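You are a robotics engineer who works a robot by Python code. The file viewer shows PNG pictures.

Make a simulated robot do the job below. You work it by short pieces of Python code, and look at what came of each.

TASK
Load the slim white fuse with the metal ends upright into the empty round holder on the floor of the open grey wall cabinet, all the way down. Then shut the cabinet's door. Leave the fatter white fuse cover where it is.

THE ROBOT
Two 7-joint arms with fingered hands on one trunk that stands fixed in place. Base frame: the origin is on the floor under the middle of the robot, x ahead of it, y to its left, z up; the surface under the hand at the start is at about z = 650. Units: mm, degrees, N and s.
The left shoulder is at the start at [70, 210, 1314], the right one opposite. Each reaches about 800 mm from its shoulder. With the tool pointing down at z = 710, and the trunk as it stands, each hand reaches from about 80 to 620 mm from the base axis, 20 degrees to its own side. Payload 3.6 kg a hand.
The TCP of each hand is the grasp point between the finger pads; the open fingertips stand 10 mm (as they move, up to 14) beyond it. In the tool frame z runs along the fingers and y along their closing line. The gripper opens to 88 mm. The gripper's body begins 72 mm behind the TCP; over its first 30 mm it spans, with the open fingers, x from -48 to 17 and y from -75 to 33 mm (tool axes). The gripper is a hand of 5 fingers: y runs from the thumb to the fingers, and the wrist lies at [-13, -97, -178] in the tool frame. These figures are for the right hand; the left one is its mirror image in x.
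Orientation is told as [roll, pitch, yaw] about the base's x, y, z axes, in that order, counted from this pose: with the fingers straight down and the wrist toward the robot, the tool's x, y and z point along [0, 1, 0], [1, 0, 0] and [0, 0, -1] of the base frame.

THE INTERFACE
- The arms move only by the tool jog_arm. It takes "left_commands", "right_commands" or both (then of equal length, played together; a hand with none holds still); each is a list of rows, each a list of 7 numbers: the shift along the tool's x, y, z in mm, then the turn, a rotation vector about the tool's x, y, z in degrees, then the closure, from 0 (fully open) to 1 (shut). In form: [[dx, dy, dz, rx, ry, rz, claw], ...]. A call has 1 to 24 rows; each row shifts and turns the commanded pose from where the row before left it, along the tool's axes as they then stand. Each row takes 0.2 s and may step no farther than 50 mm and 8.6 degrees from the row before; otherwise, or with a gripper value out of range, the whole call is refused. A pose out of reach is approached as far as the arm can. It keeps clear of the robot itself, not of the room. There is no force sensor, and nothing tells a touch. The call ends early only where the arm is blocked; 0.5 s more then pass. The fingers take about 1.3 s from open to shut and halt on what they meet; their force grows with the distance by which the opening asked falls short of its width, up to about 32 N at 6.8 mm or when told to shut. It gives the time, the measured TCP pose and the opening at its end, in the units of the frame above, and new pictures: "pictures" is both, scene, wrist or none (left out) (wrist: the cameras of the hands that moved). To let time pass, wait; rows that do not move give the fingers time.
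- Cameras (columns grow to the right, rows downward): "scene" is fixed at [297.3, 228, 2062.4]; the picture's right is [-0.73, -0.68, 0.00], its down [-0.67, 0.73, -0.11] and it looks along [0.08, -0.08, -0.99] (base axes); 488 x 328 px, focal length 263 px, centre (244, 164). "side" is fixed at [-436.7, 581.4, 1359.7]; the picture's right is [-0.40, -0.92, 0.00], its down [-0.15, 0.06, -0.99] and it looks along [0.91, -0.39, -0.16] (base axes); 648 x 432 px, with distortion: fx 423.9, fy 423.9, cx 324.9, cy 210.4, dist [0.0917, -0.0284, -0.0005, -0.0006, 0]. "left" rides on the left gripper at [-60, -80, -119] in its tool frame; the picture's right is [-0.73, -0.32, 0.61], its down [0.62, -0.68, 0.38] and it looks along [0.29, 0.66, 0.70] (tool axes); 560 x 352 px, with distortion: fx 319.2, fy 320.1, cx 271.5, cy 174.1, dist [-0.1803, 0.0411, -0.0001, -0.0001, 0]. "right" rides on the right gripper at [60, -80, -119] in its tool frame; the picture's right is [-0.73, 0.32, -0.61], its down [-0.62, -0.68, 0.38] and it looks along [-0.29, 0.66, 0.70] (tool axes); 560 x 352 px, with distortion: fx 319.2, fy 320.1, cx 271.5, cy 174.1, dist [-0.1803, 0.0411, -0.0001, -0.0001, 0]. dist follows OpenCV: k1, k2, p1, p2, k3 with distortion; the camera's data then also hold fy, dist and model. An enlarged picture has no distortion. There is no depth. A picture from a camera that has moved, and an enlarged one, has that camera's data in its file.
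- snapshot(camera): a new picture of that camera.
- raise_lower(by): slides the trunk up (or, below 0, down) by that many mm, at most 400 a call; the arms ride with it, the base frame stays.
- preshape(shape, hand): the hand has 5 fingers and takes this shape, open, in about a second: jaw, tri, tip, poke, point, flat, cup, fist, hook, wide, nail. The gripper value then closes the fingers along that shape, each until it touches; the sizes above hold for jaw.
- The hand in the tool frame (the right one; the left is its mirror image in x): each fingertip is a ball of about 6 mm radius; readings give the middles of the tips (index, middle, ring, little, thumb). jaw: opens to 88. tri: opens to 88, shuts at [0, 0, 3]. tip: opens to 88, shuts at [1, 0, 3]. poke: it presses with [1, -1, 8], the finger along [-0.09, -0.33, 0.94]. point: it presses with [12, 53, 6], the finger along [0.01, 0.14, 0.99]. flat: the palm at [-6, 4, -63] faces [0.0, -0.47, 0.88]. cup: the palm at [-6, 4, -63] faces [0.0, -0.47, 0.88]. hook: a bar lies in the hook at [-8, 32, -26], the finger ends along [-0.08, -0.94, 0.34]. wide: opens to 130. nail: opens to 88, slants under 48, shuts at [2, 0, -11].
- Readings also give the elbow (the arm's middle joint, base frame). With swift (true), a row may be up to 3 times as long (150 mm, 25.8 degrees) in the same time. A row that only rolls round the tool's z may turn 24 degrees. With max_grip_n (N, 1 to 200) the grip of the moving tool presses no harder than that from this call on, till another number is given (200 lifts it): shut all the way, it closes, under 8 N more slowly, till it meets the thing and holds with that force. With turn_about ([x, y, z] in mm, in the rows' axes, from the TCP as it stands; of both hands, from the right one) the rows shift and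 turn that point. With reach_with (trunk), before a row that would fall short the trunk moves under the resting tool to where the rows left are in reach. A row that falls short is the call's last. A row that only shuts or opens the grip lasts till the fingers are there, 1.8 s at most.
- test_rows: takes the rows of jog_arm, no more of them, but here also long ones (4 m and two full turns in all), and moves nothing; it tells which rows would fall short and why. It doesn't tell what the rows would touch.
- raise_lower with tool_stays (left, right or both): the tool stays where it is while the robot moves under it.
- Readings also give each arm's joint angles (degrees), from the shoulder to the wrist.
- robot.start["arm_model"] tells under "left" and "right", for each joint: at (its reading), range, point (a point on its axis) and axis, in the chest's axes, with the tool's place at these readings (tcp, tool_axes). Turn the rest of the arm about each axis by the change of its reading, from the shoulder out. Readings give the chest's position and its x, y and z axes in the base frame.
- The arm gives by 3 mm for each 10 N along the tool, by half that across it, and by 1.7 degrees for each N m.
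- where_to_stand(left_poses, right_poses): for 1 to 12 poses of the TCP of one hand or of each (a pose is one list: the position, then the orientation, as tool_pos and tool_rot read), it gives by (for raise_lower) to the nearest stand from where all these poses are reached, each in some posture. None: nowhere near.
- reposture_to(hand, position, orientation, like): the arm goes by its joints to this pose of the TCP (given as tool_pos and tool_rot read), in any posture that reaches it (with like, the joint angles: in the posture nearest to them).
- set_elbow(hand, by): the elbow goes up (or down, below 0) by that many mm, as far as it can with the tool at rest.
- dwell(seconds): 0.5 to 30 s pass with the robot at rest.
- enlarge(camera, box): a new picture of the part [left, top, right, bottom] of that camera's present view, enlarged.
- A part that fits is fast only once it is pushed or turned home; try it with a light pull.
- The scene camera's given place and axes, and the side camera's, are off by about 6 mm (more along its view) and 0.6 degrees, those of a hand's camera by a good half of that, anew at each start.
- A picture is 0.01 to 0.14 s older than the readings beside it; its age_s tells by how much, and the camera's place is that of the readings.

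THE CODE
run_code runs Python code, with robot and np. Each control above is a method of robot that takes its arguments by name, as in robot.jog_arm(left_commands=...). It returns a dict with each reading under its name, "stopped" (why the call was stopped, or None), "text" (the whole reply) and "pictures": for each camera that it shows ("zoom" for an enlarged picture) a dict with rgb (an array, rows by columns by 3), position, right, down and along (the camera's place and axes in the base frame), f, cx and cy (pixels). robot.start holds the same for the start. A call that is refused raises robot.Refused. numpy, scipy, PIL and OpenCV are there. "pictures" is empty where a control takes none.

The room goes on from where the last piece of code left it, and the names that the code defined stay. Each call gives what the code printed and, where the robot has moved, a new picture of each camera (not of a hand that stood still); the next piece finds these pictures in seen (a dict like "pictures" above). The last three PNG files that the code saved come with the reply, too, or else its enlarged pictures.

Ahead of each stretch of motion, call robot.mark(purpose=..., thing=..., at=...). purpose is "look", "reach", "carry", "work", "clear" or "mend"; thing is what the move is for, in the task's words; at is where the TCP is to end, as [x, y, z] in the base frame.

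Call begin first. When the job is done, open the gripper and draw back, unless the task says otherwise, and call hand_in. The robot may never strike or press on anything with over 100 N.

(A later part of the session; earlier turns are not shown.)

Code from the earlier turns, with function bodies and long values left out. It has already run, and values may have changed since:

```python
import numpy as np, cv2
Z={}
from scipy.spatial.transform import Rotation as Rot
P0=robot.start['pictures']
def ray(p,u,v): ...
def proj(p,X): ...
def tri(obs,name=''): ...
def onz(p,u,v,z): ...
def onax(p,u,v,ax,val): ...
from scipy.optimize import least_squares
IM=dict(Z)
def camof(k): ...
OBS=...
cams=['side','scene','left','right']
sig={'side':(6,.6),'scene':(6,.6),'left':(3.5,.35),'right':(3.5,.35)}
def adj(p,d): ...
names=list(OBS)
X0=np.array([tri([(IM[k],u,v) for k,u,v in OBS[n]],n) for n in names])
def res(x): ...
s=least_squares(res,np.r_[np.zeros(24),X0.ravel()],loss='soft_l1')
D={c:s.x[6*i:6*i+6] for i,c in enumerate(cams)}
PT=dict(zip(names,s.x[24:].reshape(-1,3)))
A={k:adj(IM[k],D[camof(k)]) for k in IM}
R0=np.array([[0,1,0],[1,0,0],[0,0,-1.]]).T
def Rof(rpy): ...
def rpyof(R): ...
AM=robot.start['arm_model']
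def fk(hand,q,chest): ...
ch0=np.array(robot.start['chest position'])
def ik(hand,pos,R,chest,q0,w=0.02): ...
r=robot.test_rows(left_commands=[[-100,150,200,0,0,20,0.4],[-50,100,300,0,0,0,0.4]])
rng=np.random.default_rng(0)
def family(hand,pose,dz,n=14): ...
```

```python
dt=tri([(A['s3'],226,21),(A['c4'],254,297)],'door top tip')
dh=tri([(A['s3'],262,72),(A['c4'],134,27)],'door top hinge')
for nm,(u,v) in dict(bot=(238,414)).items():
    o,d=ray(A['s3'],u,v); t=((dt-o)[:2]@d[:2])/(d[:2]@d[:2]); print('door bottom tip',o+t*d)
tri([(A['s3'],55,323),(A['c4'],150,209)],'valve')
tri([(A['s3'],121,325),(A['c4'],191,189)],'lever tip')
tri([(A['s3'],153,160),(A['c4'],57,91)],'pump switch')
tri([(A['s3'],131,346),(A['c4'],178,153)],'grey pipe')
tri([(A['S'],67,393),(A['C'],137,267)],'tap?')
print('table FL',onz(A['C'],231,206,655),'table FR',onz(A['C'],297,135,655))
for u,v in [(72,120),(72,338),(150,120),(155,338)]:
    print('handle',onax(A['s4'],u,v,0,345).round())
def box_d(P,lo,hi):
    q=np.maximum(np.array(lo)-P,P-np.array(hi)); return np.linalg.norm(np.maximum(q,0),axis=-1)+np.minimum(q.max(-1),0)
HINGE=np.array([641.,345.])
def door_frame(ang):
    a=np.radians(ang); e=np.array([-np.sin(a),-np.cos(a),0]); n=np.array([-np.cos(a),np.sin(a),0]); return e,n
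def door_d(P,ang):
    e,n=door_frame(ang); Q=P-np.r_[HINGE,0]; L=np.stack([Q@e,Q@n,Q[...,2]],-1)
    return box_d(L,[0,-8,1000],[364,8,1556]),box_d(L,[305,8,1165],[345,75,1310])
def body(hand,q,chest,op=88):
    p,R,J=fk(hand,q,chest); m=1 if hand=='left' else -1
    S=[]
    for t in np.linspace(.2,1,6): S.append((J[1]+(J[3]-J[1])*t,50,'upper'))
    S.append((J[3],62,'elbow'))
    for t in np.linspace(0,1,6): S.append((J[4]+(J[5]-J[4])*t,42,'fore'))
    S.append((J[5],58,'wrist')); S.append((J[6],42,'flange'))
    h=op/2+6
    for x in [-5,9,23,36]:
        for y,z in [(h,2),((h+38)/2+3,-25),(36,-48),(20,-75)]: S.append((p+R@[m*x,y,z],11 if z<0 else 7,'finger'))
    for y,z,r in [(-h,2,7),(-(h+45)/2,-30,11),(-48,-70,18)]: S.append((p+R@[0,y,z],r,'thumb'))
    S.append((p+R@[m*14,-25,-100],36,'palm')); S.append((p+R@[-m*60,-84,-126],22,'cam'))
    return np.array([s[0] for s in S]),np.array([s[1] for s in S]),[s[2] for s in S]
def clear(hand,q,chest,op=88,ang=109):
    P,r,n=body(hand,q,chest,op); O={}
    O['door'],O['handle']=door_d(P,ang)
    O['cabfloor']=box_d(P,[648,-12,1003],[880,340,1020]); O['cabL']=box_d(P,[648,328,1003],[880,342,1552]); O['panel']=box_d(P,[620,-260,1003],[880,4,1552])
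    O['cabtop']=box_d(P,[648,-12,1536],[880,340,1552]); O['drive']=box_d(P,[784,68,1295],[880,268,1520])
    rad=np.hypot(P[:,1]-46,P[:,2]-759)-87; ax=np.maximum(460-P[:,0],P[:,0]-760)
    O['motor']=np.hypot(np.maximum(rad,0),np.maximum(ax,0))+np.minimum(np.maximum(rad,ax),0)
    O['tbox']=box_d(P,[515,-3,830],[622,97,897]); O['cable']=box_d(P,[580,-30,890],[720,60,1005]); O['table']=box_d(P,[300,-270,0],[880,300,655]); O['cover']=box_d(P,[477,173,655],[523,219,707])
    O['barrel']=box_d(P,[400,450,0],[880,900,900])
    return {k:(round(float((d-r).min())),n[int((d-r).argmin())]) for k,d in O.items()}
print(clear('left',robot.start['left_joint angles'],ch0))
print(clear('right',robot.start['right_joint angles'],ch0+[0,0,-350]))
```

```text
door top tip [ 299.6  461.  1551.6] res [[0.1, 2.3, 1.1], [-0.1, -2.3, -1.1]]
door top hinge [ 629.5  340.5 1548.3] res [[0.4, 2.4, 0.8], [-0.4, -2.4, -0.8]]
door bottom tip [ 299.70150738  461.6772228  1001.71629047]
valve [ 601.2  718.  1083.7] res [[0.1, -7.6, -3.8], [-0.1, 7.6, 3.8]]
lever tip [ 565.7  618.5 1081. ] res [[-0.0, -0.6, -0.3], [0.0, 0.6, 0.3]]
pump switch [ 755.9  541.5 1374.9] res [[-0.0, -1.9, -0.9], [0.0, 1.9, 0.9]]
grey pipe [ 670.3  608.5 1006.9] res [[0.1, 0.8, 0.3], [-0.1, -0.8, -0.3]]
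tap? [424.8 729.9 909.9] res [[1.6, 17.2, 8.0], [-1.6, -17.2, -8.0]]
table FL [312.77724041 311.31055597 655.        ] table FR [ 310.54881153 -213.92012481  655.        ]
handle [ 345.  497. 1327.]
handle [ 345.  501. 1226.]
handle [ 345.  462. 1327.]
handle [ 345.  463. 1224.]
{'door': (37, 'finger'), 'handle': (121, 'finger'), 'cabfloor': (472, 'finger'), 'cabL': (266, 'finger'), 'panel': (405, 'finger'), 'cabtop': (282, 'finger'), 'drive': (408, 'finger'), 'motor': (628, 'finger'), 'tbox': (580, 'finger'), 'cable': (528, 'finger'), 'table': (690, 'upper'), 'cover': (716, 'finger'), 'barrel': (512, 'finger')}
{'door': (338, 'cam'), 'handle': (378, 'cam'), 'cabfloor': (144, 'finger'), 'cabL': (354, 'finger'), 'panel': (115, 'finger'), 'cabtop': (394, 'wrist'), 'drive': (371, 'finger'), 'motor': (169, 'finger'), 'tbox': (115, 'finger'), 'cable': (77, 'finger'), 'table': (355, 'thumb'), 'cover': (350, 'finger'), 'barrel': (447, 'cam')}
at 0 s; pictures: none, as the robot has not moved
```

```python
qs=np.array(robot.start['left_joint angles']); qr=np.array(robot.start['right_joint angles'])
def pathcheck(qa,qb,dz,n=21):
    ch=ch0+[0,0,dz]; best=(1e9,); pa=fk('left',qa,ch)[0]; pb=fk('left',qb,ch)[0]; dev=0; L=0; pp=pa; zmin=1e9; mr=1e9; tilt=0
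    PR,rR,_=body('right',qr,ch)
    for t in np.linspace(0,1,n):
        q=qa+(qb-qa)*t; c=clear('left',q,ch); k=min(c,key=lambda k:c[k][0])
        if t>0.04 and c[k][0]<best[0]: best=(c[k][0],k,c[k][1],round(t,2))
        p,R,J=fk('left',q,ch); u=(pb-pa)/np.linalg.norm(pb-pa); w=p-pa; dev=max(dev,np.linalg.norm(w-u*np.clip(w@u,0,np.linalg.norm(pb-pa)))); L+=np.linalg.norm(p-pp); pp=p; zmin=min(zmin,p[2])
        tilt=max(tilt,np.degrees(np.arccos(-R[2,2])))
        P,r,_=body('left',q,ch); mr=min(mr,(np.linalg.norm(P[:,None]-PR[None],axis=2)-r[:,None]-rR[None]).min())
    return best,round(dev),round(L),round(zmin),round(mr),round(tilt)
def ik_elbow(hand,pos,R,chest,q0,ez):
    rg=np.array(AM[hand]['range'])
    def f(q):
        p,Rq,J=fk(hand,q,chest)
        return np.r_[p-pos,np.degrees(Rot.from_matrix(Rq@R.T).as_rotvec())*3,0.05*(J[3][2]-ez),0.001*(q-q0)]
    s=least_squares(f,np.clip(q0,rg[:,0]+.1,rg[:,1]-.1),bounds=(rg[:,0],rg[:,1]))
    return s.x,np.linalg.norm(s.fun[:6])
for dz in [-350]:
  for pos in [(560,190,810),(480,190,830),(420,200,850),(380,200,900),(350,220,880),(420,150,900)]:
    for ez in [-120,-50,30,100]:
        q,e=ik_elbow('left',np.array(pos,float),Rof([0,0,-20]),ch0+[0,0,dz],np.array([60,50,-70,100,70,-50,10.]),1314+dz+ez)
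        if e<1.5: print(dz,pos,ez,np.round(q),np.round(fk('left',q,ch0+[0,0,dz])[2][3]),pathcheck(qs,q,dz))
```

```text
code11:10: RuntimeWarning: invalid value encountered in arccos
  tilt=max(tilt,np.degrees(np.arccos(-R[2,2])))
-350 (560, 190, 810) -120 [ 62.  47. -48. 106.  59. -81.  27.] [276. 420. 876.] ((-51, 'door', 'wrist', np.float64(0.5)), 114, 468, 810, 159, 9)
-350 (560, 190, 810) -50 [ 72.  52. -63. 106.  64. -73.  31.] [273. 435. 914.] ((-56, 'door', 'wrist', np.float64(0.45)), 114, 469, 810, 159, 12)
-350 (560, 190, 810) 30 [100.  55. -98. 106.  74. -57.  38.] [268. 443. 994.] ((-66, 'door', 'wrist', np.float64(0.4)), 109, 464, 810, 159, 22)
-350 (560, 190, 810) 100 [ 122.   49. -127.  106.   82.  -42.   42.] [ 265.  426. 1064.] ((-64, 'door', 'wrist', np.float64(0.45)), 95, 456, 810, 159, 31)
-350 (480, 190, 830) -120 [ 66.  60. -53. 125.  66. -81.  39.] [237. 463. 909.] ((-14, 'door', 'wrist', np.float64(0.4)), 95, 392, 830, 151, 8)
-350 (480, 190, 830) -50 [ 68.  60. -55. 125.  66. -80.  40.] [237. 464. 914.] ((-15, 'door', 'wrist', np.float64(0.4)), 95, 392, 830, 151, 8)
-350 (480, 190, 830) 30 [102.  65. -95. 125.  72. -65.  46.] [225. 474. 994.] ((-31, 'door', 'wrist', np.float64(0.4)), 96, 397, 830, 151, 17)
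-350 (480, 190, 830) 100 [ 130.   59. -128.  125.   76.  -50.   51.] [ 216.  461. 1064.] ((-39, 'door', 'wrist', np.float64(0.4)), 87, 396, 830, 151, 26)
-350 (420, 200, 850) -120 [ 70.  69. -53. 137.  72. -81.  45.] [198. 488. 936.] ((5, 'door', 'finger', np.float64(0.3)), 79, 333, 850, 148, 7)
-350 (420, 200, 850) -50 [ 70.  69. -53. 137.  72. -81.  45.] [198. 488. 937.] ((5, 'door', 'finger', np.float64(0.25)), 79, 333, 850, 148, 8)
-350 (420, 200, 850) 30 [105.  73. -91. 137.  76. -69.  48.] [184. 494. 994.] ((-8, 'door', 'finger', np.float64(0.3)), 85, 344, 850, 148, 14)
-350 (420, 200, 850) 100 [ 144.   67. -135.  137.   79.  -55.   52.] [ 168.  484. 1064.] ((-18, 'door', 'wrist', np.float64(0.4)), 80, 353, 850, 148, 25)
-350 (380, 200, 900) -120 [ 96.  75. -68. 141.  86. -81.  49.] [175. 498. 987.] ((14, 'door', 'finger', np.float64(0.2)), 68, 280, 900, 137, 12)
-350 (380, 200, 900) -50 [ 97.  75. -68. 141.  86. -81.  49.] [175. 498. 988.] ((14, 'door', 'finger', np.float64(0.2)), 69, 280, 900, 136, 12)
-350 (380, 200, 900) 30 [101.  75. -73. 141.  86. -80.  49.] [173. 498. 994.] ((12, 'door', 'finger', np.float64(0.25)), 69, 282, 900, 136, 13)
-350 (380, 200, 900) 100 [ 154.   71. -131.  141.   91.  -64.   49.] [ 138.  493. 1064.] ((-1, 'door', 'finger', np.float64(0.25)), 70, 302, 900, 136, 25)
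-350 (420, 150, 900) -120 [101.  61. -76. 134.  80. -81.  55.] [ 240.  463. 1003.] ((-7, 'door', 'elbow', np.float64(1.0)), 82, 341, 900, 82, 16)
-350 (420, 150, 900) -50 [101.  61. -76. 134.  80. -81.  55.] [ 240.  463. 1005.] ((-7, 'door', 'elbow', np.float64(1.0)), 82, 341, 900, 81, 17)
-350 (420, 150, 900) 30 [101.  61. -77. 134.  80. -81.  55.] [ 240.  463. 1006.] ((-7, 'door', 'elbow', np.float64(1.0)), 82, 341, 900, 81, 17)
-350 (420, 150, 900) 100 [ 127.   60. -105.  134.   84.  -68.   57.] [ 215.  462. 1064.] ((-10, 'door', 'wrist', np.float64(0.4)), 76, 340, 900, 81, 24)
at 0 s; pictures: none, as the robot has not moved
```

```python
def door2d(P):
    Q=np.array(P,float).copy(); Q[...,2]=1450; return door_d(Q,109)[0]
for pos,rpy in [((590,180,920),(0,0,-20)),((590,180,980),(0,0,-20)),((590,130,980),(0,0,-5)),((590,130,1040),(0,0,-5)),((610,130,1100),(0,0,-5)),((660,150,1115),(0,0,-5)),((719,167,1115),(0,0,-5)),((644,176,902),(-4,0,-20))]:
    print(pos,rpy)
    q=np.array([50,25,-50,80,50,-60,10.])
    for ez in [-260,-200,-150,-100,-50,0,50,120]:
        q,e=ik_elbow('left',np.array(pos,float),Rof(rpy),ch0,q,1314+ez)
        E=fk('left',q,ch0)[2][3]
        if e<1.5 and abs(E[2]-1314-ez)<25: print('    ',np.round(q),np.round(E),'clear',round(float(door2d(E))-62))
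```

```text
(590, 180, 920) (0, 0, -20)
     [ 24.  15. -15.  84.  24. -67.  -7.] [ 219.  280. 1054.] clear 129
     [ 37.  34. -47.  84.  39. -55.  16.] [ 246.  364. 1114.] clear 42
     [ 51.  41. -70.  84.  45. -46.  29.] [ 270.  389. 1164.] clear 9
     [ 66.  42. -95.  84.  49. -37.  41.] [ 295.  394. 1214.] clear -4
     [  82.   39. -119.   84.   49.  -27.   57.] [ 320.  382. 1264.] clear 0
     [  95.   29. -143.   84.   37.  -16.   87.] [ 346.  345. 1314.] clear 26
(590, 180, 980) (0, 0, -20)
     [ 26.   8.  -5.  91.  19. -80. -13.] [ 231.  247. 1054.] clear 156
     [ 37.  33. -38.  91.  39. -66.  13.] [ 248.  361. 1114.] clear 43
     [ 49.  42. -59.  91.  46. -57.  25.] [ 265.  395. 1164.] clear 6
     [ 63.  46. -80.  91.  51. -48.  34.] [ 282.  409. 1214.] clear -13
     [  79.   45. -103.   91.   55.  -39.   44.] [ 300.  407. 1264.] clear -18
     [  94.   40. -125.   91.   56.  -29.   57.] [ 319.  390. 1314.] clear -8
     [ 105.   31. -146.   91.   49.  -17.   79.] [ 338.  352. 1364.] clear 22
(590, 130, 980) (0, 0, -5)
     [ 27.   6. -17.  92.   6. -80.  13.] [ 233.  232. 1054.] clear 169
     [ 41.  27. -47.  92.  24. -73.  39.] [ 269.  332. 1114.] clear 63
     [ 53.  35. -67.  92.  33. -67.  52.] [ 292.  362. 1164.] clear 28
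     [ 67.  37. -86.  92.  39. -60.  62.] [ 311.  372. 1214.] clear 12
     [  81.   36. -105.   92.   43.  -52.   73.] [ 329.  368. 1264.] clear 10
     [  93.   31. -124.   92.   47.  -44.   84.] [ 345.  348. 1314.] clear 23
     [ 104.   22. -143.   92.   47.  -33.  100.] [ 358.  307. 1364.] clear 58
(590, 130, 1040) (0, 0, -5)
     [ 46.  29. -46.  97.  29. -81.  39.] [ 286.  339. 1137.] clear 51
     [ 53.  33. -56.  97.  34. -77.  46.] [ 294.  358. 1164.] clear 31
     [ 65.  38. -74.  97.  41. -70.  56.] [ 308.  377. 1214.] clear 8
     [ 79.  39. -92.  97.  47. -62.  64.] [ 320.  382. 1264.] clear 0
     [  92.   37. -110.   97.   52.  -54.   73.] [ 330.  374. 1314.] clear 4
     [ 104.   32. -128.   97.   56.  -44.   82.] [ 339.  351. 1364.] clear 23
     [ 115.   21. -147.   97.   58.  -31.   96.] [ 344.  303. 1418.] clear 67
(610, 130, 1100) (0, 0, -5)
     [ 65.  34. -61.  94.  43. -79.  47.] [ 319.  360. 1214.] clear 21
     [ 78.  38. -79.  94.  51. -71.  55.] [ 325.  374. 1264.] clear 5
     [ 91.  38. -98.  94.  58. -62.  61.] [ 330.  375. 1314.] clear 3
     [ 103.   35. -115.   94.   64.  -52.   68.] [ 332.  363. 1364.] clear 14
     [ 119.   24. -140.   94.   74.  -35.   77.] [ 332.  318. 1434.] clear 56
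(660, 150, 1115) (0, 0, -5)
     [ 66.  28. -54.  80.  42. -78.  34.] [ 334.  333. 1214.] clear 42
     [ 78.  33. -74.  80.  54. -69.  43.] [ 337.  353. 1264.] clear 21
     [ 90.  34. -95.  80.  64. -59.  49.] [ 340.  357. 1314.] clear 16
     [ 103.   31. -115.   80.   74.  -48.   54.] [ 341.  346. 1364.] clear 26
     [ 118.   19. -145.   80.   95.  -29.   57.] [ 340.  295. 1434.] clear 75
(719, 167, 1115) (0, 0, -5)
     [ 60.  -2.  -1.  56.   2. -80.  -3.] [ 350.  199. 1188.] clear 163
     [ 66. -19.  35.  56. -29. -75. -21.] [ 349.  126. 1214.] clear 233
(644, 176, 902) (-4, 0, -20)
     [ 42.  22. -40.  61.  45. -50.  -1.] [ 281.  310. 1114.] clear 80
     [ 55.  31. -71.  61.  61. -38.  11.] [ 304.  342. 1164.] clear 43
     [  70.   31. -101.   61.   76.  -26.   20.] [ 328.  345. 1214.] clear 32
     [  84.   25. -133.   61.   97.  -12.   23.] [ 353.  320. 1264.] clear 47
at 0 s; pictures: none, as the robot has not moved
```

```python
out=[]
for dz in [0,-200]:
  for x in [380,440,500,560]:
   for y in [170,230]:
    for zr in [900,960,1010]:
     for yaw in [-20]:
      for ez in [-300,-250]:
        pos=np.array([x,y,zr+dz],float)
        if pos[2]<745: continue
        q,e=ik_elbow('left',pos,Rof([0,0,yaw]),ch0+[0,0,dz],np.array([10,25,-25,100,30,-70,10.]),1314+dz+ez)
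        if e<1.5:
            pc=pathcheck(qs,q,dz,n=15); out.append((pc[0][0],dz,pos,ez,np.round(q),np.round(fk('left',q,ch0+[0,0,dz])[2][3]),pc))
for o in sorted(out,key=lambda o:-o[0])[:30]: print(o)
```

```text
(10, 0, array([ 380.,  230., 1010.]), -300, array([-11.,  38.,  -0., 139.,  36., -81.,  11.]), array([  55.,  400., 1072.]), ((10, 'door', 'fore', np.float64(0.43)), 71, 456, 1010, 216, 9))
(10, 0, array([ 380.,  230., 1010.]), -250, array([-10.,  39.,  -0., 139.,  36., -81.,  11.]), array([  55.,  401., 1073.]), ((10, 'door', 'fore', np.float64(0.43)), 71, 456, 1010, 216, 9))
(10, -200, array([380., 230., 810.]), -300, array([-11.,  38.,  -0., 139.,  36., -81.,  11.]), array([ 55., 400., 872.]), ((10, 'door', 'fore', np.float64(0.43)), 71, 456, 810, 216, 9))
(10, -200, array([380., 230., 810.]), -250, array([-10.,  39.,  -0., 139.,  36., -81.,  11.]), array([ 55., 401., 873.]), ((10, 'door', 'fore', np.float64(0.43)), 71, 456, 810, 216, 9))
(2, 0, array([ 380.,  170., 1010.]), -300, array([  2.,  45., -23., 141.,  28., -81.,  29.]), array([ 105.,  418., 1090.]), ((2, 'door', 'finger', np.float64(0.29)), 109, 513, 1010, 219, 13))
(2, -200, array([380., 170., 810.]), -300, array([  2.,  45., -23., 141.,  28., -81.,  29.]), array([105., 418., 890.]), ((2, 'door', 'finger', np.float64(0.29)), 109, 513, 810, 219, 13))
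(1, 0, array([ 380.,  170., 1010.]), -250, array([  3.,  45., -23., 141.,  28., -81.,  30.]), array([ 107.,  419., 1091.]), ((1, 'door', 'finger', np.float64(0.29)), 109, 513, 1010, 219, 13))
(1, -200, array([380., 170., 810.]), -250, array([  3.,  45., -23., 141.,  28., -81.,  30.]), array([107., 419., 891.]), ((1, 'door', 'finger', np.float64(0.29)), 109, 513, 810, 219, 13))
(-1, 0, array([380., 170., 960.]), -300, array([-11.,  21.,  -9., 135.,  18., -81.,   3.]), array([  41.,  313., 1025.]), ((-1, 'door', 'fore', np.float64(0.36)), 108, 552, 960, 220, 9))
(-1, 0, array([380., 230., 960.]), -250, array([-15.,  35.,  -2., 133.,  31., -73.,   6.]), array([  33.,  386., 1064.]), ((-1, 'door', 'fore', np.float64(0.43)), 87, 514, 960, 217, 7))
(-1, -200, array([380., 170., 760.]), -300, array([-11.,  21.,  -9., 135.,  18., -81.,   3.]), array([ 41., 313., 825.]), ((-1, 'door', 'fore', np.float64(0.36)), 108, 552, 760, 220, 9))
(-1, -200, array([380., 230., 760.]), -250, array([-15.,  35.,  -2., 133.,  31., -73.,   6.]), array([ 33., 386., 864.]), ((-1, 'door', 'fore', np.float64(0.43)), 87, 514, 760, 217, 7))
(-2, 0, array([380., 230., 960.]), -300, array([-15.,  19.,   5., 133.,  28., -81.,  -9.]), array([  25.,  312., 1027.]), ((-2, 'door', 'fore', np.float64(0.43)), 85, 514, 960, 218, 7))
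(-2, -200, array([380., 230., 760.]), -300, array([-15.,  19.,   5., 133.,  28., -81.,  -9.]), array([ 25., 312., 827.]), ((-2, 'door', 'fore', np.float64(0.43)), 85, 514, 760, 218, 7))
(-5, 0, array([380., 170., 960.]), -250, array([ -6.,  38., -20., 135.,  21., -75.,  21.]), array([  70.,  389., 1064.]), ((-5, 'door', 'finger', np.float64(0.29)), 117, 562, 960, 220, 11))
(-5, -200, array([380., 170., 760.]), -250, array([ -6.,  38., -20., 135.,  21., -75.,  21.]), array([ 70., 389., 864.]), ((-5, 'door', 'finger', np.float64(0.29)), 117, 562, 760, 220, 11))
(-8, 0, array([ 440.,  230., 1010.]), -300, array([  3.,  38.,  -7., 127.,  37., -81.,  10.]), array([ 112.,  394., 1071.]), ((-8, 'door', 'fore', np.float64(0.57)), 80, 475, 1010, 220, 6))
(-8, 0, array([ 440.,  230., 1010.]), -250, array([  3.,  38.,  -7., 127.,  37., -81.,  10.]), array([ 113.,  395., 1072.]), ((-8, 'door', 'fore', np.float64(0.57)), 81, 475, 1010, 220, 6))
(-8, -200, array([440., 230., 810.]), -300, array([  3.,  38.,  -7., 127.,  37., -81.,  10.]), array([112., 394., 871.]), ((-8, 'door', 'fore', np.float64(0.57)), 80, 475, 810, 220, 6))
(-8, -200, array([440., 230., 810.]), -250, array([  3.,  38.,  -7., 127.,  37., -81.,  10.]), array([113., 395., 872.]), ((-8, 'door', 'fore', np.float64(0.57)), 81, 475, 810, 220, 6))
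(-11, 0, array([ 440.,  170., 1010.]), -300, array([ 13.,  40., -25., 129.,  31., -81.,  24.]), array([ 149.,  397., 1083.]), ((-11, 'door', 'finger', np.float64(0.29)), 112, 526, 1010, 220, 8))
(-11, -200, array([440., 170., 810.]), -300, array([ 13.,  40., -25., 129.,  31., -81.,  24.]), array([149., 397., 883.]), ((-11, 'door', 'finger', np.float64(0.29)), 112, 526, 810, 220, 8))
(-12, 0, array([ 440.,  170., 1010.]), -250, array([ 13.,  40., -25., 129.,  31., -81.,  24.]), array([ 150.,  398., 1084.]), ((-12, 'door', 'finger', np.float64(0.29)), 112, 526, 1010, 220, 8))
(-12, -200, array([440., 170., 810.]), -250, array([ 13.,  40., -25., 129.,  31., -81.,  24.]), array([150., 398., 884.]), ((-12, 'door', 'finger', np.float64(0.29)), 112, 526, 810, 220, 8))
(-14, 0, array([380., 170., 900.]), -300, array([-17.,   7.,  -3., 126.,  14., -72., -13.]), array([   9.,  245., 1014.]), ((-14, 'door', 'fore', np.float64(0.36)), 123, 619, 900, 220, 5))
(-16, 0, array([380., 230., 900.]), -300, array([-17.,   6.,  10., 124.,  24., -75., -25.]), array([   9.,  245., 1014.]), ((-16, 'door', 'fore', np.float64(0.43)), 112, 593, 900, 220, 8))
(-16, 0, array([380., 230., 900.]), -250, array([-17.,  35.,  -8., 124.,  27., -61.,   5.]), array([  22.,  383., 1064.]), ((-16, 'door', 'fore', np.float64(0.43)), 112, 591, 900, 219, 5))
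(-16, 0, array([440., 170., 960.]), -300, array([  0.,  20., -12., 124.,  21., -81.,   3.]), array([ 101.,  311., 1025.]), ((-16, 'door', 'fore', np.float64(0.5)), 115, 569, 960, 220, 6))
(-16, -200, array([440., 170., 760.]), -300, array([  0.,  20., -12., 124.,  21., -81.,   3.]), array([101., 311., 825.]), ((-16, 'door', 'fore', np.float64(0.5)), 115, 569, 760, 220, 6))
(-17, 0, array([440., 230., 960.]), -300, array([ -3.,  21.,   1., 122.,  29., -81.,  -8.]), array([  86.,  318., 1026.]), ((-17, 'door', 'fore', np.float64(0.43)), 93, 530, 960, 220, 5))
at 0 s; pictures: none, as the robot has not moved
```

```python
from scipy.optimize import minimize
import time
dz=-220; ch=ch0+[0,0,dz]
qB,e=ik_elbow('left',np.array([600,185,790.]),Rof([-4,0,-20]),ch,np.array([30,25,-25,90,30,-70,10.]),1314+dz-235)
print(np.round(qB),e,fk('left',qB,ch)[2][3],clear('left',qB,ch))
rgL=np.array(AM['left']['range'])
def seg(qa,qb,ch,n=8):
    cl=[];L=0;LE=0;pp=None;tl=0
    for t in np.linspace(0,1,n+1):
        q=qa+(qb-qa)*t; P,r,nm=body('left',q,ch); p,R,J=fk('left',q,ch)
        if pp is not None:
            L+=np.linalg.norm(p-pp); LE+=np.linalg.norm(J[3]-pe)
            d=(door_d(P,109)[0]-r).min()
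            dself=(box_d(P[6:],ch+[-130,-160,-340],ch+[140,160,450])-r[6:]).min()
            dm=(np.hypot(P[:,1]-46,P[:,2]-759)-87-r+np.maximum(400-P[:,0],0)*.7).min()
            dtb=(P[:,2]-r-710).min()
            cl.append(min(d,dself+10,dm+20,dtb))
        pp=p;pe=J[3]; tl=max(tl,np.degrees(np.arccos(np.clip(-R[2,2],-1,1))))
    return np.array(cl),L,LE,tl
def cost(qm):
    c1,L1,E1,t1=seg(qs,qm,ch); c2,L2,E2,t2=seg(qm,qB,ch)
    pen=(np.maximum(45-np.r_[c1,c2],0)**2).sum()
    lim=(np.maximum(rgL[:,0]+5-qm,0)**2+np.maximum(qm-rgL[:,1]+5,0)**2).sum()
    return L1+L2+0.5*(E1+E2)+1.0*(np.linalg.norm(qm-qs)+np.linalg.norm(qm-qB))+pen+20*lim+2*max(t1,t2)
t=time.time()
s=minimize(cost,np.array([0,70,-10,135,60,-70,20.]),method='Powell',options=dict(maxfev=900,xtol=0.3,ftol=1e-3))
qm=s.x; print(time.time()-t,s.fun,np.round(qm)); p,R,J=fk('left',qm,ch); print(p,rpyof(R),J[3])
print(pathcheck(qs,qm,dz),pathcheck(qm,qB,dz)); print(seg(qs,qm,ch),seg(qm,qB,ch))
```

```text
[ 32.  17. -13.  89.  31. -80.  -4.] 2.4413086947095985e-05 [250.28805653 293.43953037 859.00891459] {'door': (76, 'wrist'), 'handle': (274, 'wrist'), 'cabfloor': (78, 'wrist'), 'cabL': (103, 'wrist'), 'panel': (194, 'cam'), 'cabtop': (526, 'wrist'), 'drive': (365, 'wrist'), 'motor': (27, 'finger'), 'tbox': (51, 'cam'), 'cable': (108, 'cam'), 'table': (123, 'finger'), 'cover': (79, 'thumb'), 'barrel': (134, 'fore')}
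8.587915897369385 2175.683248038432 [ 21.  47.   9. 144.  71. -76.   1.]
[ 420.4466706   185.79392345 1032.63443696] [ 12.79938708 -28.99323543 -49.53663821] [168.80037856 438.5048212  913.37330885]
((31, 'door', 'fore', np.float64(0.65)), 46, 269, 1032, 164, 31) ((27, 'motor', 'finger', np.float64(1.0)), 60, 332, 790, 164, 31)
(array([43.24100586, 43.11705304, 43.57935693, 36.48144422, 32.11387586,
       33.1713459 , 35.88866423, 46.45800169]), np.float64(268.2387356540493), np.float64(462.83363822122715), np.float64(31.46630906624103)) (array([42.22965467, 43.32347091, 46.85748899, 40.71648069, 40.10257864,
       45.18955437, 56.1362308 , 46.70438386]), np.float64(331.8889862310885), np.float64(177.84421065168374), np.float64(31.46630906624103))
at 0 s; pictures: none, as the robot has not moved
```

```python
for rpy in [(0,0,-15),(0,0,-20),(0,0,-25),(0,0,-30),(-4,0,-20),(-4,0,-25),(-8,0,-20)]:
    q,e=ik_elbow('left',np.array([644,176.5,702.]),Rof(rpy),ch,qB,1314+dz-235)
    P,r,nm=body('left',q,ch,op=46); d=np.hypot(P[:,1]-46,P[:,2]-759)-87-r
    print(rpy,np.round(q),{n:round(min(d[i] for i in range(len(nm)) if nm[i]==n)) for n in ['finger','palm','cam','thumb']})
qB,e=ik_elbow('left',np.array([590,195,800.]),Rof([0,0,-24]),ch,np.array([30,25,-25,90,30,-70,10.]),1314+dz-215)
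print(np.round(qB),e,fk('left',qB,ch)[2][3],clear('left',qB,ch))
best=None
bnd=[(-50,120),(20,110),(-90,60),(110,138),(0,150),(-76,0),(-60,60)]
for x0 in [[21,47,9,138,71,-75,1],[-10,60,10,136,60,-70,10],[0,85,10,136,90,-70,20],[-10,45,20,136,60,-70,0]]:
    s=minimize(cost,np.array(x0,float),method='SLSQP',bounds=bnd,options=dict(maxiter=40,eps=0.05))
    p,R,J=fk('left',s.x,ch); print(round(s.fun),np.round(s.x),p.round(),rpyof(R).round(),J[3].round(),pathcheck(qs,s.x,dz),pathcheck(s.x,qB,dz))
    if best is None or s.fun<best.fun: best=s
qm=best.x
```

```text
(0, 0, -15) [ 34.   9. -14.  68.  19. -63.  -7.] {'finger': 19, 'palm': 34, 'cam': 8, 'thumb': 39}
(0, 0, -20) [ 34.   7.  -9.  66.  21. -64. -16.] {'finger': 16, 'palm': 35, 'cam': 15, 'thumb': 42}
(0, 0, -25) [ 35.   1.   1.  65.  18. -67. -29.] {'finger': 13, 'palm': 37, 'cam': 22, 'thumb': 46}
(0, 0, -30) [ 36.   2.   2.  62.  21. -68. -36.] {'finger': 11, 'palm': 38, 'cam': 30, 'thumb': 50}
(-4, 0, -20) [ 35.   2.   2.  64.  18. -67. -23.] {'finger': 19, 'palm': 41, 'cam': 24, 'thumb': 47}
(-4, 0, -25) [ 36.   2.   3.  62.  21. -68. -30.] {'finger': 16, 'palm': 42, 'cam': 31, 'thumb': 51}
(-8, 0, -20) [ 36.   2.   3.  62.  22. -67. -24.] {'finger': 22, 'palm': 47, 'cam': 33, 'thumb': 52}
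[ 34.  27. -23.  93.  39. -77.  -0.] 8.551040306940128e-06 [247.6566746  339.84336837 879.00089101] {'door': (73, 'wrist'), 'handle': (249, 'fore'), 'cabfloor': (86, 'wrist'), 'cabL': (107, 'wrist'), 'panel': (206, 'palm'), 'cabtop': (518, 'wrist'), 'drive': (363, 'wrist'), 'motor': (36, 'finger'), 'tbox': (64, 'finger'), 'cable': (112, 'finger'), 'table': (136, 'finger'), 'cover': (86, 'thumb'), 'barrel': (102, 'fore')}
3214 [ 26.  37.  17. 138.  68. -76.   0.] [ 457.  220. 1099.] [  8. -44. -40.] [200. 403. 892.] ((20, 'door', 'fore', np.float64(0.7)), 32, 218, 1098, 182, 45) ((26, 'cabfloor', 'finger', np.float64(0.55)), 40, 341, 800, 182, 45)
3214 [ 26.  37.  17. 138.  68. -76.  -0.] [ 456.  220. 1099.] [  9. -44. -40.] [200. 403. 893.] ((20, 'door', 'fore', np.float64(0.7)), 32, 218, 1098, 181, 45) ((26, 'cabfloor', 'finger', np.float64(0.55)), 40, 342, 800, 181, 45)
3216 [ 26.  37.  17. 138.  68. -76.   1.] [ 456.  218. 1098.] [  7. -44. -39.] [199. 402. 892.] ((20, 'door', 'fore', np.float64(0.7)), 32, 219, 1097, 181, 45) ((27, 'cabfloor', 'finger', np.float64(0.55)), 40, 341, 800, 181, 45)
3214 [ 26.  37.  17. 138.  68. -76.  -1.] [ 457.  221. 1099.] [ 10. -44. -41.] [200. 403. 893.] ((20, 'door', 'fore', np.float64(0.7)), 32, 217, 1098, 182, 45) ((26, 'cabfloor', 'finger', np.float64(0.55)), 40, 341, 800, 182, 45)
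at 0 s; pictures: none, as the robot has not moved
```

```python
bnd=[(-58,150),(10,140),(-120,120),(60,140),(-60,158),(-77,40),(-100,100)]
t=time.time(); sols=[]
for x0 in [[-20,120,0,138,110,-50,20],[0,100,-40,138,90,-50,30],[-30,70,-10,130,50,-50,20],[20,100,-70,138,70,-50,40],[-20,40,-10,130,30,-70,10],[60,100,-90,138,90,-60,40]]:
    s=minimize(cost,np.array(x0,float),method='SLSQP',bounds=bnd,options=dict(maxiter=30,eps=0.05))
    p,R,J=fk('left',s.x,ch); print(round(s.fun),np.round(s.x),p.round(),rpyof(R).round(),J[3].round(),pathcheck(qs,s.x,dz),pathcheck(s.x,qB,dz)); sols.append(s)
print(time.time()-t)
for t in np.linspace(0,1,6):
    print(np.round(fk('left',qs+(qm-qs)*t,ch)[2][3:6]).tolist())
```

```text
2448 [ 25.  38.  18. 140.  66. -76.   1.] [ 451.  224. 1102.] [ 11. -45. -40.] [196. 406. 893.] ((24, 'door', 'fore', np.float64(0.8)), 32, 211, 1100, 182, 46) ((27, 'cabfloor', 'finger', np.float64(0.55)), 41, 347, 800, 182, 46)
2450 [ 25.  38.  19. 140.  66. -76.  -6.] [ 454.  230. 1103.] [ 20. -44. -46.] [196. 404. 892.] ((24, 'door', 'fore', np.float64(0.8)), 31, 208, 1101, 183, 47) ((27, 'cabfloor', 'finger', np.float64(0.55)), 41, 347, 800, 183, 47)
2481 [ 25.  38.  18. 140.  69. -76.  30.] [ 440.  204. 1105.] [-29. -40. -10.] [194. 406. 892.] ((24, 'door', 'fore', np.float64(0.7)), 35, 218, 1100, 181, 48) ((32, 'cabfloor', 'finger', np.float64(0.55)), 43, 355, 800, 181, 48)
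3710 [-16.  74.  -0. 140.  91. -76.  32.] [241. 211. 831.] [-34.  32. -32.] [  74.  504. 1004.] ((20, 'door', 'fore', np.float64(0.6)), 67, 426, 831, 203, 45) ((36, 'motor', 'finger', np.float64(1.0)), 47, 367, 785, 236, 45)
2487 [ 25.  39.  17. 140.  72. -75. -27.] [ 448.  216. 1095.] [ 41. -34. -69.] [194. 408. 894.] ((24, 'door', 'fore', np.float64(0.7)), 35, 220, 1092, 169, 51) ((31, 'cabfloor', 'finger', np.float64(0.55)), 40, 341, 800, 169, 51)
3542 [-21.  70.   5. 140.  83. -26. -24.] [384. 167. 893.] [  5. -32. -57.] [ 60. 499. 989.] ((18, 'door', 'fore', np.float64(0.6)), 62, 384, 893, 206, 32) ((36, 'motor', 'finger', np.float64(1.0)), 55, 264, 796, 236, 32)
34.1738977432251
[[-38.0, 434.0, 1276.0], [48.0, 421.0, 1322.0], [227.0, 355.0, 1373.0]]
[[19.0, 489.0, 1213.0], [100.0, 464.0, 1261.0], [258.0, 362.0, 1326.0]]
[[78.0, 515.0, 1135.0], [151.0, 481.0, 1190.0], [279.0, 361.0, 1281.0]]
[[131.0, 508.0, 1048.0], [194.0, 474.0, 1114.0], [293.0, 355.0, 1238.0]]
[[173.0, 469.0, 965.0], [227.0, 443.0, 1041.0], [299.0, 346.0, 1198.0]]
[[200.0, 403.0, 893.0], [248.0, 392.0, 977.0], [299.0, 334.0, 1159.0]]
at 0 s; pictures: none, as the robot has not moved
```

```python
for dz in [-290,-340]:
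    ch=ch0+[0,0,dz]
    qB,e=ik_elbow('left',np.array([605,195,790.]),Rof([0,0,-24]),ch,np.array([30,25,-25,90,30,-70,10.]),1314+dz-150)
    print(dz,np.round(qB),e,fk('left',qB,ch)[2][3])
    bnd=[(-58,150),(10,140),(-120,120),(60,139),(-60,158),(-77,40),(-100,100)]
    for x0 in [[25,38,18,138,66,-76,1],[-10,70,0,138,80,-60,10]]:
        s=minimize(cost,np.array(x0,float),method='SLSQP',bounds=bnd,options=dict(maxiter=30,eps=0.05))
        p,R,J=fk('left',s.x,ch); print(round(s.fun),np.round(s.x),p.round(),rpyof(R).round(),J[3].round(),pathcheck(qs,s.x,dz),pathcheck(s.x,qB,dz))
for pos in [(590,176,990),(590,176,1010),(590,176,1040),(590,150,1010),(590,150,1040)]:
  for yaw in [-24,-10]:
    q,e=ik_elbow('left',np.array(pos,float),Rof([0,0,yaw]),ch0,np.array([30,25,-25,90,30,-70,10.]),1314-280)
    P,r,nm=body('left',q,ch0); d=door2d(P)-r
    print(pos,yaw,np.round(q),round(e,1),fk('left',q,ch0)[2][3].round(),round(d.min()),nm[d.argmin()])
```

```text
-290 [ 49.  37. -38.  92.  51. -75.   9.] 6.5684228112876485e-06 [278.52595954 379.15714517 873.9941794 ]
2221 [ 34.  35.  25. 139.  70. -76.   3.] [ 435.  242. 1111.] [ 11. -58. -40.] [228. 395. 836.] ((22, 'door', 'fore', np.float64(0.85)), 33, 171, 1084, 161, 58) ((19, 'cabfloor', 'finger', np.float64(0.6)), 57, 390, 790, 164, 58)
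2924 [-24.  92.   3. 139. 125.   3. -33.] [406. 158. 873.] [-20. -37. -33.] [ 101.  516. 1024.] ((22, 'door', 'fore', np.float64(0.65)), 40, 337, 873, 195, 42) ((33, 'motor', 'finger', np.float64(1.0)), 53, 258, 777, 206, 42)
-340 [ 55.  37. -38.  93.  54. -81.  11.] 0.12727691506630662 [291.76016106 380.7353593  846.46684414]
1631 [ 32.  51.  12. 139.  76. -76.   2.] [433. 211. 989.] [ 17. -36. -49.] [194. 451. 828.] ((29, 'door', 'fore', np.float64(0.8)), 38, 211, 984, 157, 39) ((33, 'motor', 'finger', np.float64(1.0)), 26, 271, 790, 157, 39)
1625 [ 33.  46.  15. 139.  73. -76.   6.] [ 435.  216. 1018.] [ 12. -43. -44.] [207. 437. 818.] ((28, 'door', 'fore', np.float64(0.8)), 38, 199, 1005, 152, 45) ((33, 'motor', 'finger', np.float64(1.0)), 31, 295, 790, 152, 45)
(590, 176, 990) -24 [ 28.  11.  -8.  91.  24. -81. -13.] 0.1 [ 237.  263. 1061.] 89 wrist
(590, 176, 990) -10 [ 27.  10. -11.  94.  14. -81.   2.] 0.1 [ 231.  256. 1056.] 113 wrist
(590, 176, 1010) -24 [ 31.  17. -15.  93.  30. -81.  -6.] 0.2 [ 245.  294. 1075.] 89 wrist
(590, 176, 1010) -10 [ 31.  19. -21.  96.  22. -81.  13.] 0.3 [ 243.  302. 1077.] 100 elbow
(590, 176, 1040) -24 [ 36.  25. -23.  95.  37. -81.   2.] 0.4 [ 258.  328. 1101.] 71 elbow
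(590, 176, 1040) -10 [ 38.  28. -31.  98.  30. -81.  22.] 0.5 [ 260.  342. 1111.] 57 elbow
(590, 150, 1010) -24 [ 31.  15. -18.  93.  27. -81.  -3.] 0.2 [ 249.  282. 1074.] 114 wrist
(590, 150, 1010) -10 [ 32.  19. -25.  95.  21. -81.  17.] 0.3 [ 250.  296. 1080.] 104 elbow
(590, 150, 1040) -24 [ 37.  23. -26.  95.  35. -81.   5.] 0.4 [ 264.  318. 1101.] 78 elbow
(590, 150, 1040) -10 [ 40.  27. -36.  97.  29. -81.  26.] 0.6 [ 270.  335. 1116.] 60 elbow
at 0 s; pictures: none, as the robot has not moved
```

```python
def cost(qm):
    c1,L1,E1,t1=seg(qs,qm,ch,10); c2,L2,E2,t2=seg(qm,qB,ch,8)
    pen=(np.maximum(42-np.r_[c1,c2],0)**2).sum()
    return (L1+L2+0.5*(E1+E2)+1.0*(np.linalg.norm(qm-qs)+np.linalg.norm(qm-qB))+8*pen+3*max(t1,t2))/100
dz=-310; ch=ch0+[0,0,dz]
qB,e=ik_elbow('left',np.array([600,195,790.]),Rof([0,0,-24]),ch,np.array([30,25,-25,90,30,-70,10.]),1314+dz-170)
print(dz,np.round(qB),e,fk('left',qB,ch)[2][3])
bnd=[(-58,150),(10,143),(-140,120),(60,140),(-60,158),(-78,40),(-100,100)]
sols=[]
for x0 in [[5,45,10,139,66,-76,1],[60,125,-80,138,90,-50,40],[70,100,-100,139,70,-50,40],[30,130,-50,139,100,-50,30]]:
    s=minimize(cost,np.array(x0,float),method='SLSQP',bounds=bnd,options=dict(maxiter=35,eps=0.05))
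    p,R,J=fk('left',s.x,ch); print(round(s.fun,1),np.round(s.x),p.round(),rpyof(R).round(),J[3].round(),pathcheck(qs,s.x,dz),pathcheck(s.x,qB,dz)); sols.append(s)
```

```text
-310 [ 48.  35. -32.  94.  49. -81.   8.] 0.07767136014878682 [280.60200352 370.75076907 847.76039384]
46.2 [ 28.  41.  22. 140.  78. -76.   0.] [ 423.  217. 1042.] [ 12. -47. -48.] [198. 420. 820.] ((29, 'door', 'fore', np.float64(0.75)), 30, 186, 1034, 152, 48) ((33, 'motor', 'finger', np.float64(1.0)), 37, 321, 790, 152, 48)
462.9 [  83.  132. -120.  140.  158.  -78. -100.] [120. 225. 843.] [-23. -48. -72.] [-116.  455. 1012.] ((15, 'door', 'wrist', np.float64(0.25)), 105, 431, 840, 220, 52) ((2, 'door', 'fore', np.float64(0.55)), 146, 603, 748, 198, 52)
47.2 [ 28.  41.  22. 140.  96. -75.  39.] [ 363.  167. 1056.] [-47. -35. -19.] [199. 420. 820.] ((29, 'door', 'fore', np.float64(0.8)), 37, 207, 1040, 114, 56) ((33, 'motor', 'finger', np.float64(0.95)), 47, 375, 790, 114, 56)
49.2 [ 28.  41.  22. 140. 133. -68.  21.] [ 247.  143. 1085.] [-49. -45. -53.] [198. 420. 820.] ((29, 'door', 'fore', np.float64(0.75)), 59, 256, 1056, 93, 62) ((16, 'tbox', 'finger', np.float64(0.75)), 70, 492, 790, 74, 62)
at 0 s; pictures: none, as the robot has not moved
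```

```python
dz=-300; ch=ch0+[0,0,dz]
qm=np.array([27,41,21,139.5,76,-73,3.])
qB,e=ik_elbow('left',np.array([605,192,785.]),Rof([0,0,-24]),ch,np.array([30,25,-25,90,30,-70,10.]),1314+dz-140)
print(np.round(qB),fk('left',qB,ch)[2][3],pathcheck(qs,qm,dz,41),pathcheck(qm,qB,dz,41))
robot.mark(purpose='reach',thing='slim white fuse',at=[644,176,702])
r=robot.raise_lower(by=dz)
print(r['text'])
```

```text
[ 51.  38. -41.  92.  52. -74.  11.] [281.2414431  384.26721565 873.99308224] ((26, 'door', 'fore', np.float64(0.82)), 31, 193, 1042, 157, 49) ((28, 'motor', 'finger', np.float64(0.95)), 43, 335, 785, 157, 49)
time: 4.2
left_tool_pos: [326.1, 344.9, 1114.1]
left_tool_rot: [-0.1, 0.1, 0.0]
left_width: 87.8
left_shape: jaw
left_fingertips: [[-4.6, 48.8, 1.4], [8.3, 50.0, 3.4], [22.2, 50.1, 0.2], [36.4, 48.1, -16.4], [0.4, -50.2, 0.8]]
left_joint angles: [38.5, 133.2, -2.6, 119.8, 129.0, -69.8, 21.1]
left_elbow: [-38.5, 434.1, 1198.4]
right_tool_pos: [447.4, -5.1, 1068.7]
right_tool_rot: [-0.1, 0.1, -0.1]
right_width: 87.7
right_shape: jaw
right_fingertips: [[4.8, 48.5, 1.6], [-9.5, 49.9, 2.7], [-22.7, 49.9, 0.1], [-36.3, 48.4, -15.4], [0.0, -50.6, 1.3]]
right_joint angles: [148.9, 19.5, -112.3, 104.9, -72.8, 71.5, -101.4]
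right_elbow: [233.4, -285.8, 1267.0]
trunk travel left (down, up): [-550.0, 390.0]
chest position: [1.8, 0.9, 1016.0]
chest axes: [[1.0, 0.0, -0.0013], [0.0, 1.0, -0.0011], [0.0013, 0.0011, 1.0]]
at 4 s; pictures: scene, right, left, side
```

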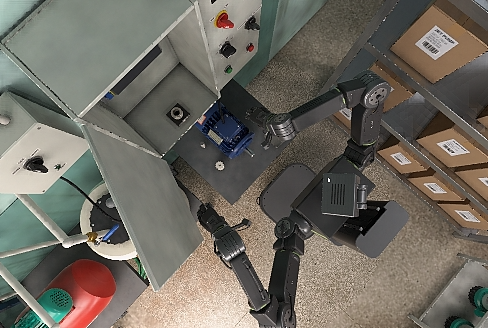

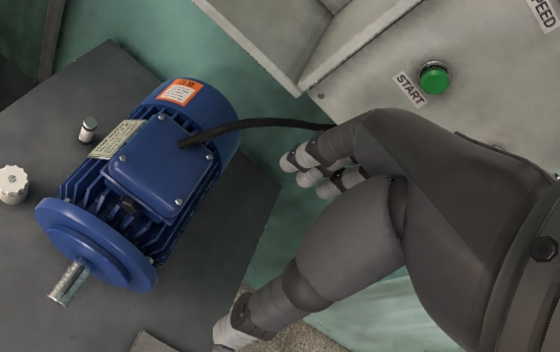

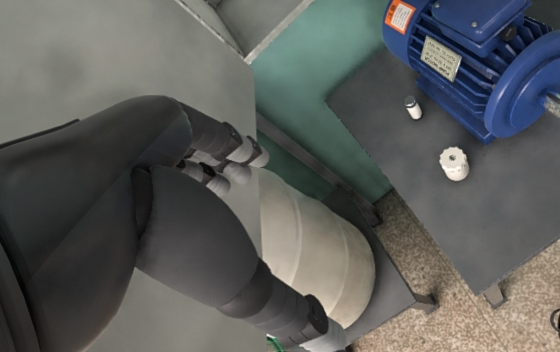

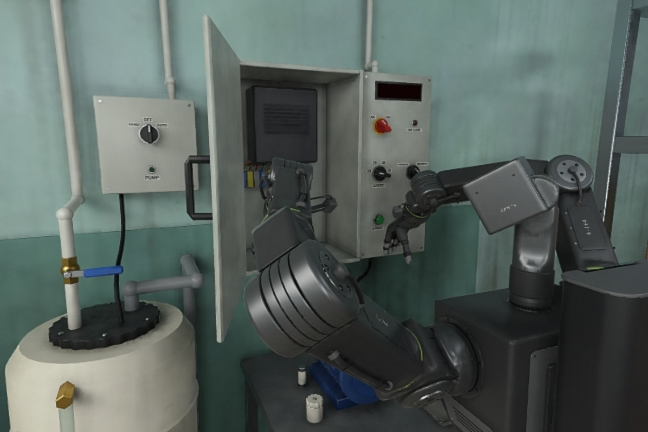

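```python
Z['l5']=robot.enlarge(camera='left',box=[385,85,505,190])['pictures']['zoom']
Z['r5']=robot.enlarge(camera='right',box=[0,105,160,210])['pictures']['zoom']
Z['c5']=robot.enlarge(camera='scene',box=[120,180,320,328])['pictures']['zoom']
print(Z['l5']['position'],Z['r5']['position'])
print(proj(adj(Z['l5'],D['left']),PT['fuse']),proj(adj(Z['l5'],D['left']),PT['cover']),proj(adj(Z['r5'],D['right']),PT['fuse']),proj(adj(Z['r5'],D['right']),PT['cover']))
```

```text
[ 244.7  283.9 1234.4] [ 368.7   54.9 1188.3]
[138.03405385  71.75577138] [278.78001014 246.26178528] [342.47040897  74.84623526] [ 56.86586009 242.21594129]
at 4 s; pictures: 033_zoom.png, 034_zoom.png, 035_zoom.png
```

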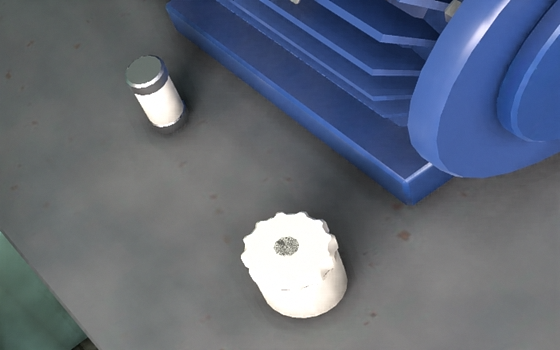

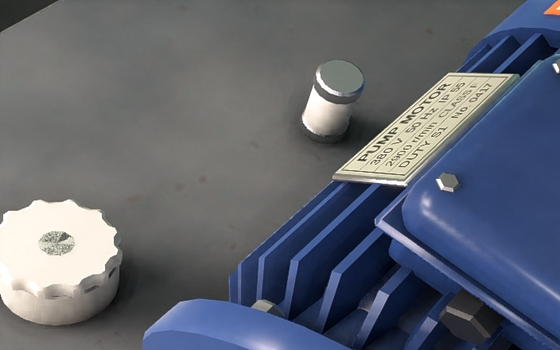

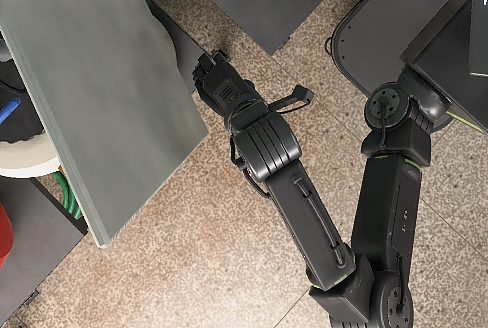

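```python
chn=np.array(r['chest position'])
p,R,J=fk('left',r['left_joint angles'],chn); print(p,r['left_tool_pos'])
p,R,J=fk('left',qm,chn); print(p,rpyof(R))
def show(r,h='left'):
    print(r.get('stopped'),'t',r['time'],r[h+'_tool_pos'],r[h+'_tool_rot'],'w',r[h+'_width'],'q',r[h+'_joint angles'],'elbow',r[h+'_elbow'],'chest',r['chest position'])
r=robot.reposture_to(hand='left',position=np.round(p,1).tolist(),orientation=np.round(rpyof(R),1).tolist(),like=qm.tolist())
show(r)
```

```text
[ 324.56749433  342.75940437 1115.98738007] [326.1, 344.9, 1114.1]
[ 431.27538124  215.91825758 1053.59576661] [  7.45276498 -48.4569754  -43.09787926]
None t 6.1 [433.0, 216.7, 1053.2] [7.6, -48.3, -42.8] w 88.1 q [44.2, 105.8, -28.9, 139.5, 80.2, -7.0, 24.5] elbow [38.1, 509.2, 1082.5] chest [0.3, 0.3, 1012.7]
at 6 s; pictures: scene, left, side
```

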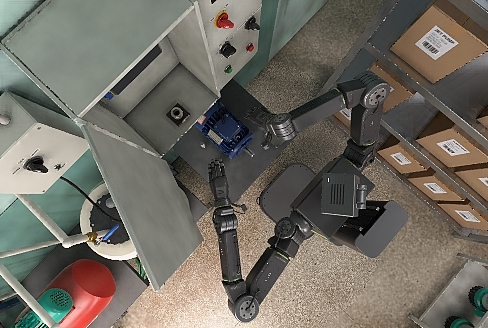

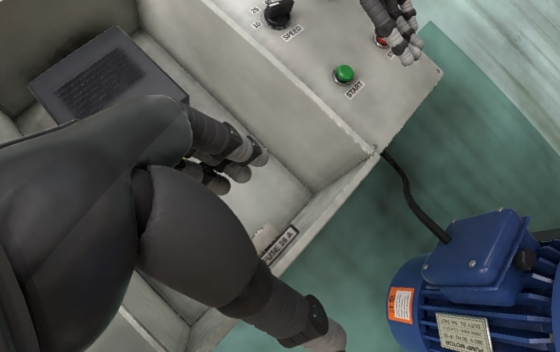

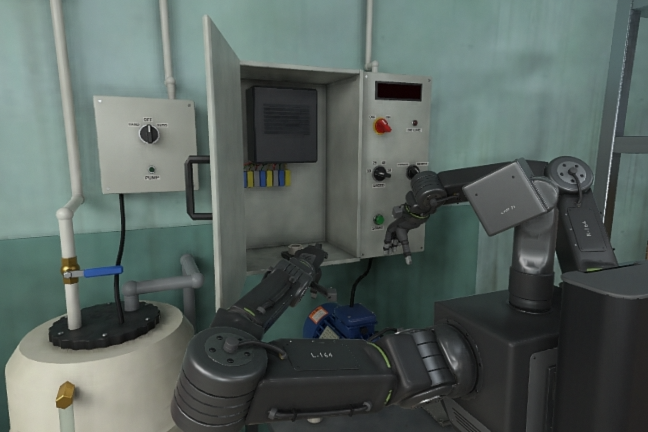

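```python
qc=np.array(r['left_joint angles']); dz=-301; ch=ch0+[0,0,dz]
print(fk('left',qc,ch)[2].round(),clear('left',qc,ch))
for pos,rpy in [((605,192,785),(0,0,-24)),((520,200,800),(0,0,-24)),((460,200,800),(0,0,-24))]:
    q=np.array([30,25,-25,90,30,-70,10.]); print(pos)
    for ez in [-220,-170,-120,-60,0,60,120]:
        q,e=ik_elbow('left',np.array(pos,float),Rof(rpy),ch,q,1314+dz+ez)
        if e<1.5: print('  ',np.round(q),fk('left',q,ch)[2][3].round(),pathcheck(qc,q,dz))
def rows_to(p0,R0_,p1,R1,claw,step=40,astep=7.5,n=None):
    rv=Rot.from_matrix(R0_.T@R1).as_rotvec(); d=np.array(p1,float)-np.array(p0,float)
    if n is None: n=int(max(1,np.ceil(np.linalg.norm(d)/step),np.ceil(np.degrees(np.linalg.norm(rv))/astep)))
    rows=[];R=R0_.copy()
    for i in range(n):
        rows.append(list(R.T@d/n)+list(np.degrees(rv)/n)+[claw]); R=R@Rot.from_rotvec(rv/n).as_matrix()
    return [[float(x) for x in row] for row in rows]
rows=rows_to(r['left_tool_pos'],Rof(r['left_tool_rot']),(605,192,785),Rof((0,0,-24)),0.45)
print(len(rows),robot.test_rows(left_commands=rows)['text'])
```

```text
[[  70.  142. 1013.]
 [  70.  210. 1013.]
 [  52.  298. 1031.]
 [  39.  508. 1081.]
 [ 128.  469. 1094.]
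 [ 279.  341. 1100.]
 [ 322.  308. 1096.]] {'door': (56, 'wrist'), 'handle': (87, 'wrist'), 'cabfloor': (179, 'finger'), 'cabL': (194, 'finger'), 'panel': (241, 'finger'), 'cabtop': (455, 'finger'), 'drive': (359, 'finger'), 'motor': (232, 'thumb'), 'tbox': (206, 'thumb'), 'cable': (192, 'finger'), 'table': (354, 'thumb'), 'cover': (310, 'thumb'), 'barrel': (200, 'wrist')}
(605, 192, 785)
   [ 46.  31. -29.  92.  46. -81.   5.] [280. 357. 843.] ((-21, 'door', 'fore', np.float64(0.45)), 90, 384, 785, 154, 49)
   [ 46.  31. -30.  92.  46. -81.   6.] [280. 358. 844.] ((-21, 'door', 'fore', np.float64(0.45)), 90, 384, 785, 154, 49)
   [ 56.  42. -49.  92.  56. -70.  14.] [283. 397. 893.] ((-27, 'door', 'fore', np.float64(0.5)), 78, 370, 785, 154, 49)
   [ 72.  48. -74.  92.  66. -58.  22.] [288. 419. 953.] ((-28, 'door', 'fore', np.float64(0.55)), 66, 357, 785, 154, 49)
   [  91.   49. -101.   92.   74.  -46.   28.] [ 294.  420. 1013.] ((-35, 'door', 'elbow', np.float64(0.9)), 51, 347, 785, 154, 49)
   [ 108.   43. -127.   92.   83.  -32.   32.] [ 302.  402. 1073.] ((-36, 'door', 'elbow', np.float64(0.85)), 39, 367, 785, 154, 49)
   [ 120.   34. -147.   92.   96.  -19.   32.] [ 311.  366. 1124.] ((-35, 'door', 'elbow', np.float64(0.75)), 93, 429, 779, 154, 50)
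(520, 200, 800)
   [ 40.  47. -33. 115.  53. -81.  20.] [231. 424. 861.] ((-2, 'door', 'fore', np.float64(0.55)), 44, 289, 800, 154, 49)
   [ 40.  47. -33. 115.  53. -81.  20.] [231. 424. 862.] ((-2, 'door', 'fore', np.float64(0.55)), 44, 289, 800, 154, 49)
   [ 47.  53. -43. 115.  56. -75.  24.] [232. 442. 893.] ((-5, 'door', 'fore', np.float64(0.6)), 42, 288, 800, 154, 49)
   [ 66.  60. -68. 115.  62. -63.  32.] [236. 462. 953.] ((-9, 'door', 'fore', np.float64(0.65)), 39, 285, 800, 154, 49)
   [ 91.  62. -98. 115.  66. -52.  38.] [ 241.  466. 1013.] ((-19, 'door', 'fore', np.float64(0.8)), 31, 283, 800, 154, 49)
   [ 114.   57. -126.  115.   68.  -40.   45.] [ 248.  454. 1073.] ((-16, 'door', 'fore', np.float64(0.7)), 38, 303, 800, 154, 49)
   [ 128.   47. -147.  115.   69.  -27.   54.] [ 257.  424. 1131.] ((-19, 'door', 'elbow', np.float64(0.9)), 88, 359, 800, 154, 49)
(460, 200, 800)
   [ 33.  55. -29. 129.  54. -81.  27.] [193. 451. 867.] ((16, 'door', 'fore', np.float64(0.6)), 27, 265, 800, 154, 49)
   [ 33.  55. -30. 129.  54. -81.  27.] [194. 452. 868.] ((16, 'door', 'fore', np.float64(0.6)), 27, 265, 800, 154, 49)
   [ 38.  59. -37. 129.  55. -76.  30.] [195. 464. 893.] ((15, 'door', 'fore', np.float64(0.65)), 26, 264, 800, 154, 49)
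   [ 60.  67. -63. 129.  59. -66.  38.] [199. 482. 953.] ((11, 'door', 'fore', np.float64(0.75)), 26, 264, 800, 154, 49)
   [ 92.  69. -99. 129.  60. -55.  45.] [ 206.  486. 1013.] ((-4, 'door', 'fore', np.float64(0.95)), 21, 265, 800, 154, 49)
   [ 119.   64. -131.  129.   60.  -44.   53.] [ 214.  475. 1073.] ((-2, 'door', 'fore', np.float64(0.85)), 42, 288, 800, 154, 49)
   [ 132.   57. -147.  129.   58.  -36.   61.] [ 221.  457. 1116.] ((0, 'door', 'fore', np.float64(0.75)), 75, 325, 800, 154, 49)
8 every row is in reach
left fingertips at the last pose, as now bent (base frame): [[646.0, 164.0, 784.0], [653.0, 177.0, 783.0], [659.0, 189.0, 786.0], [662.0, 202.0, 802.0], [558.0, 210.0, 785.0]]
at 6 s; pictures: scene, side
```

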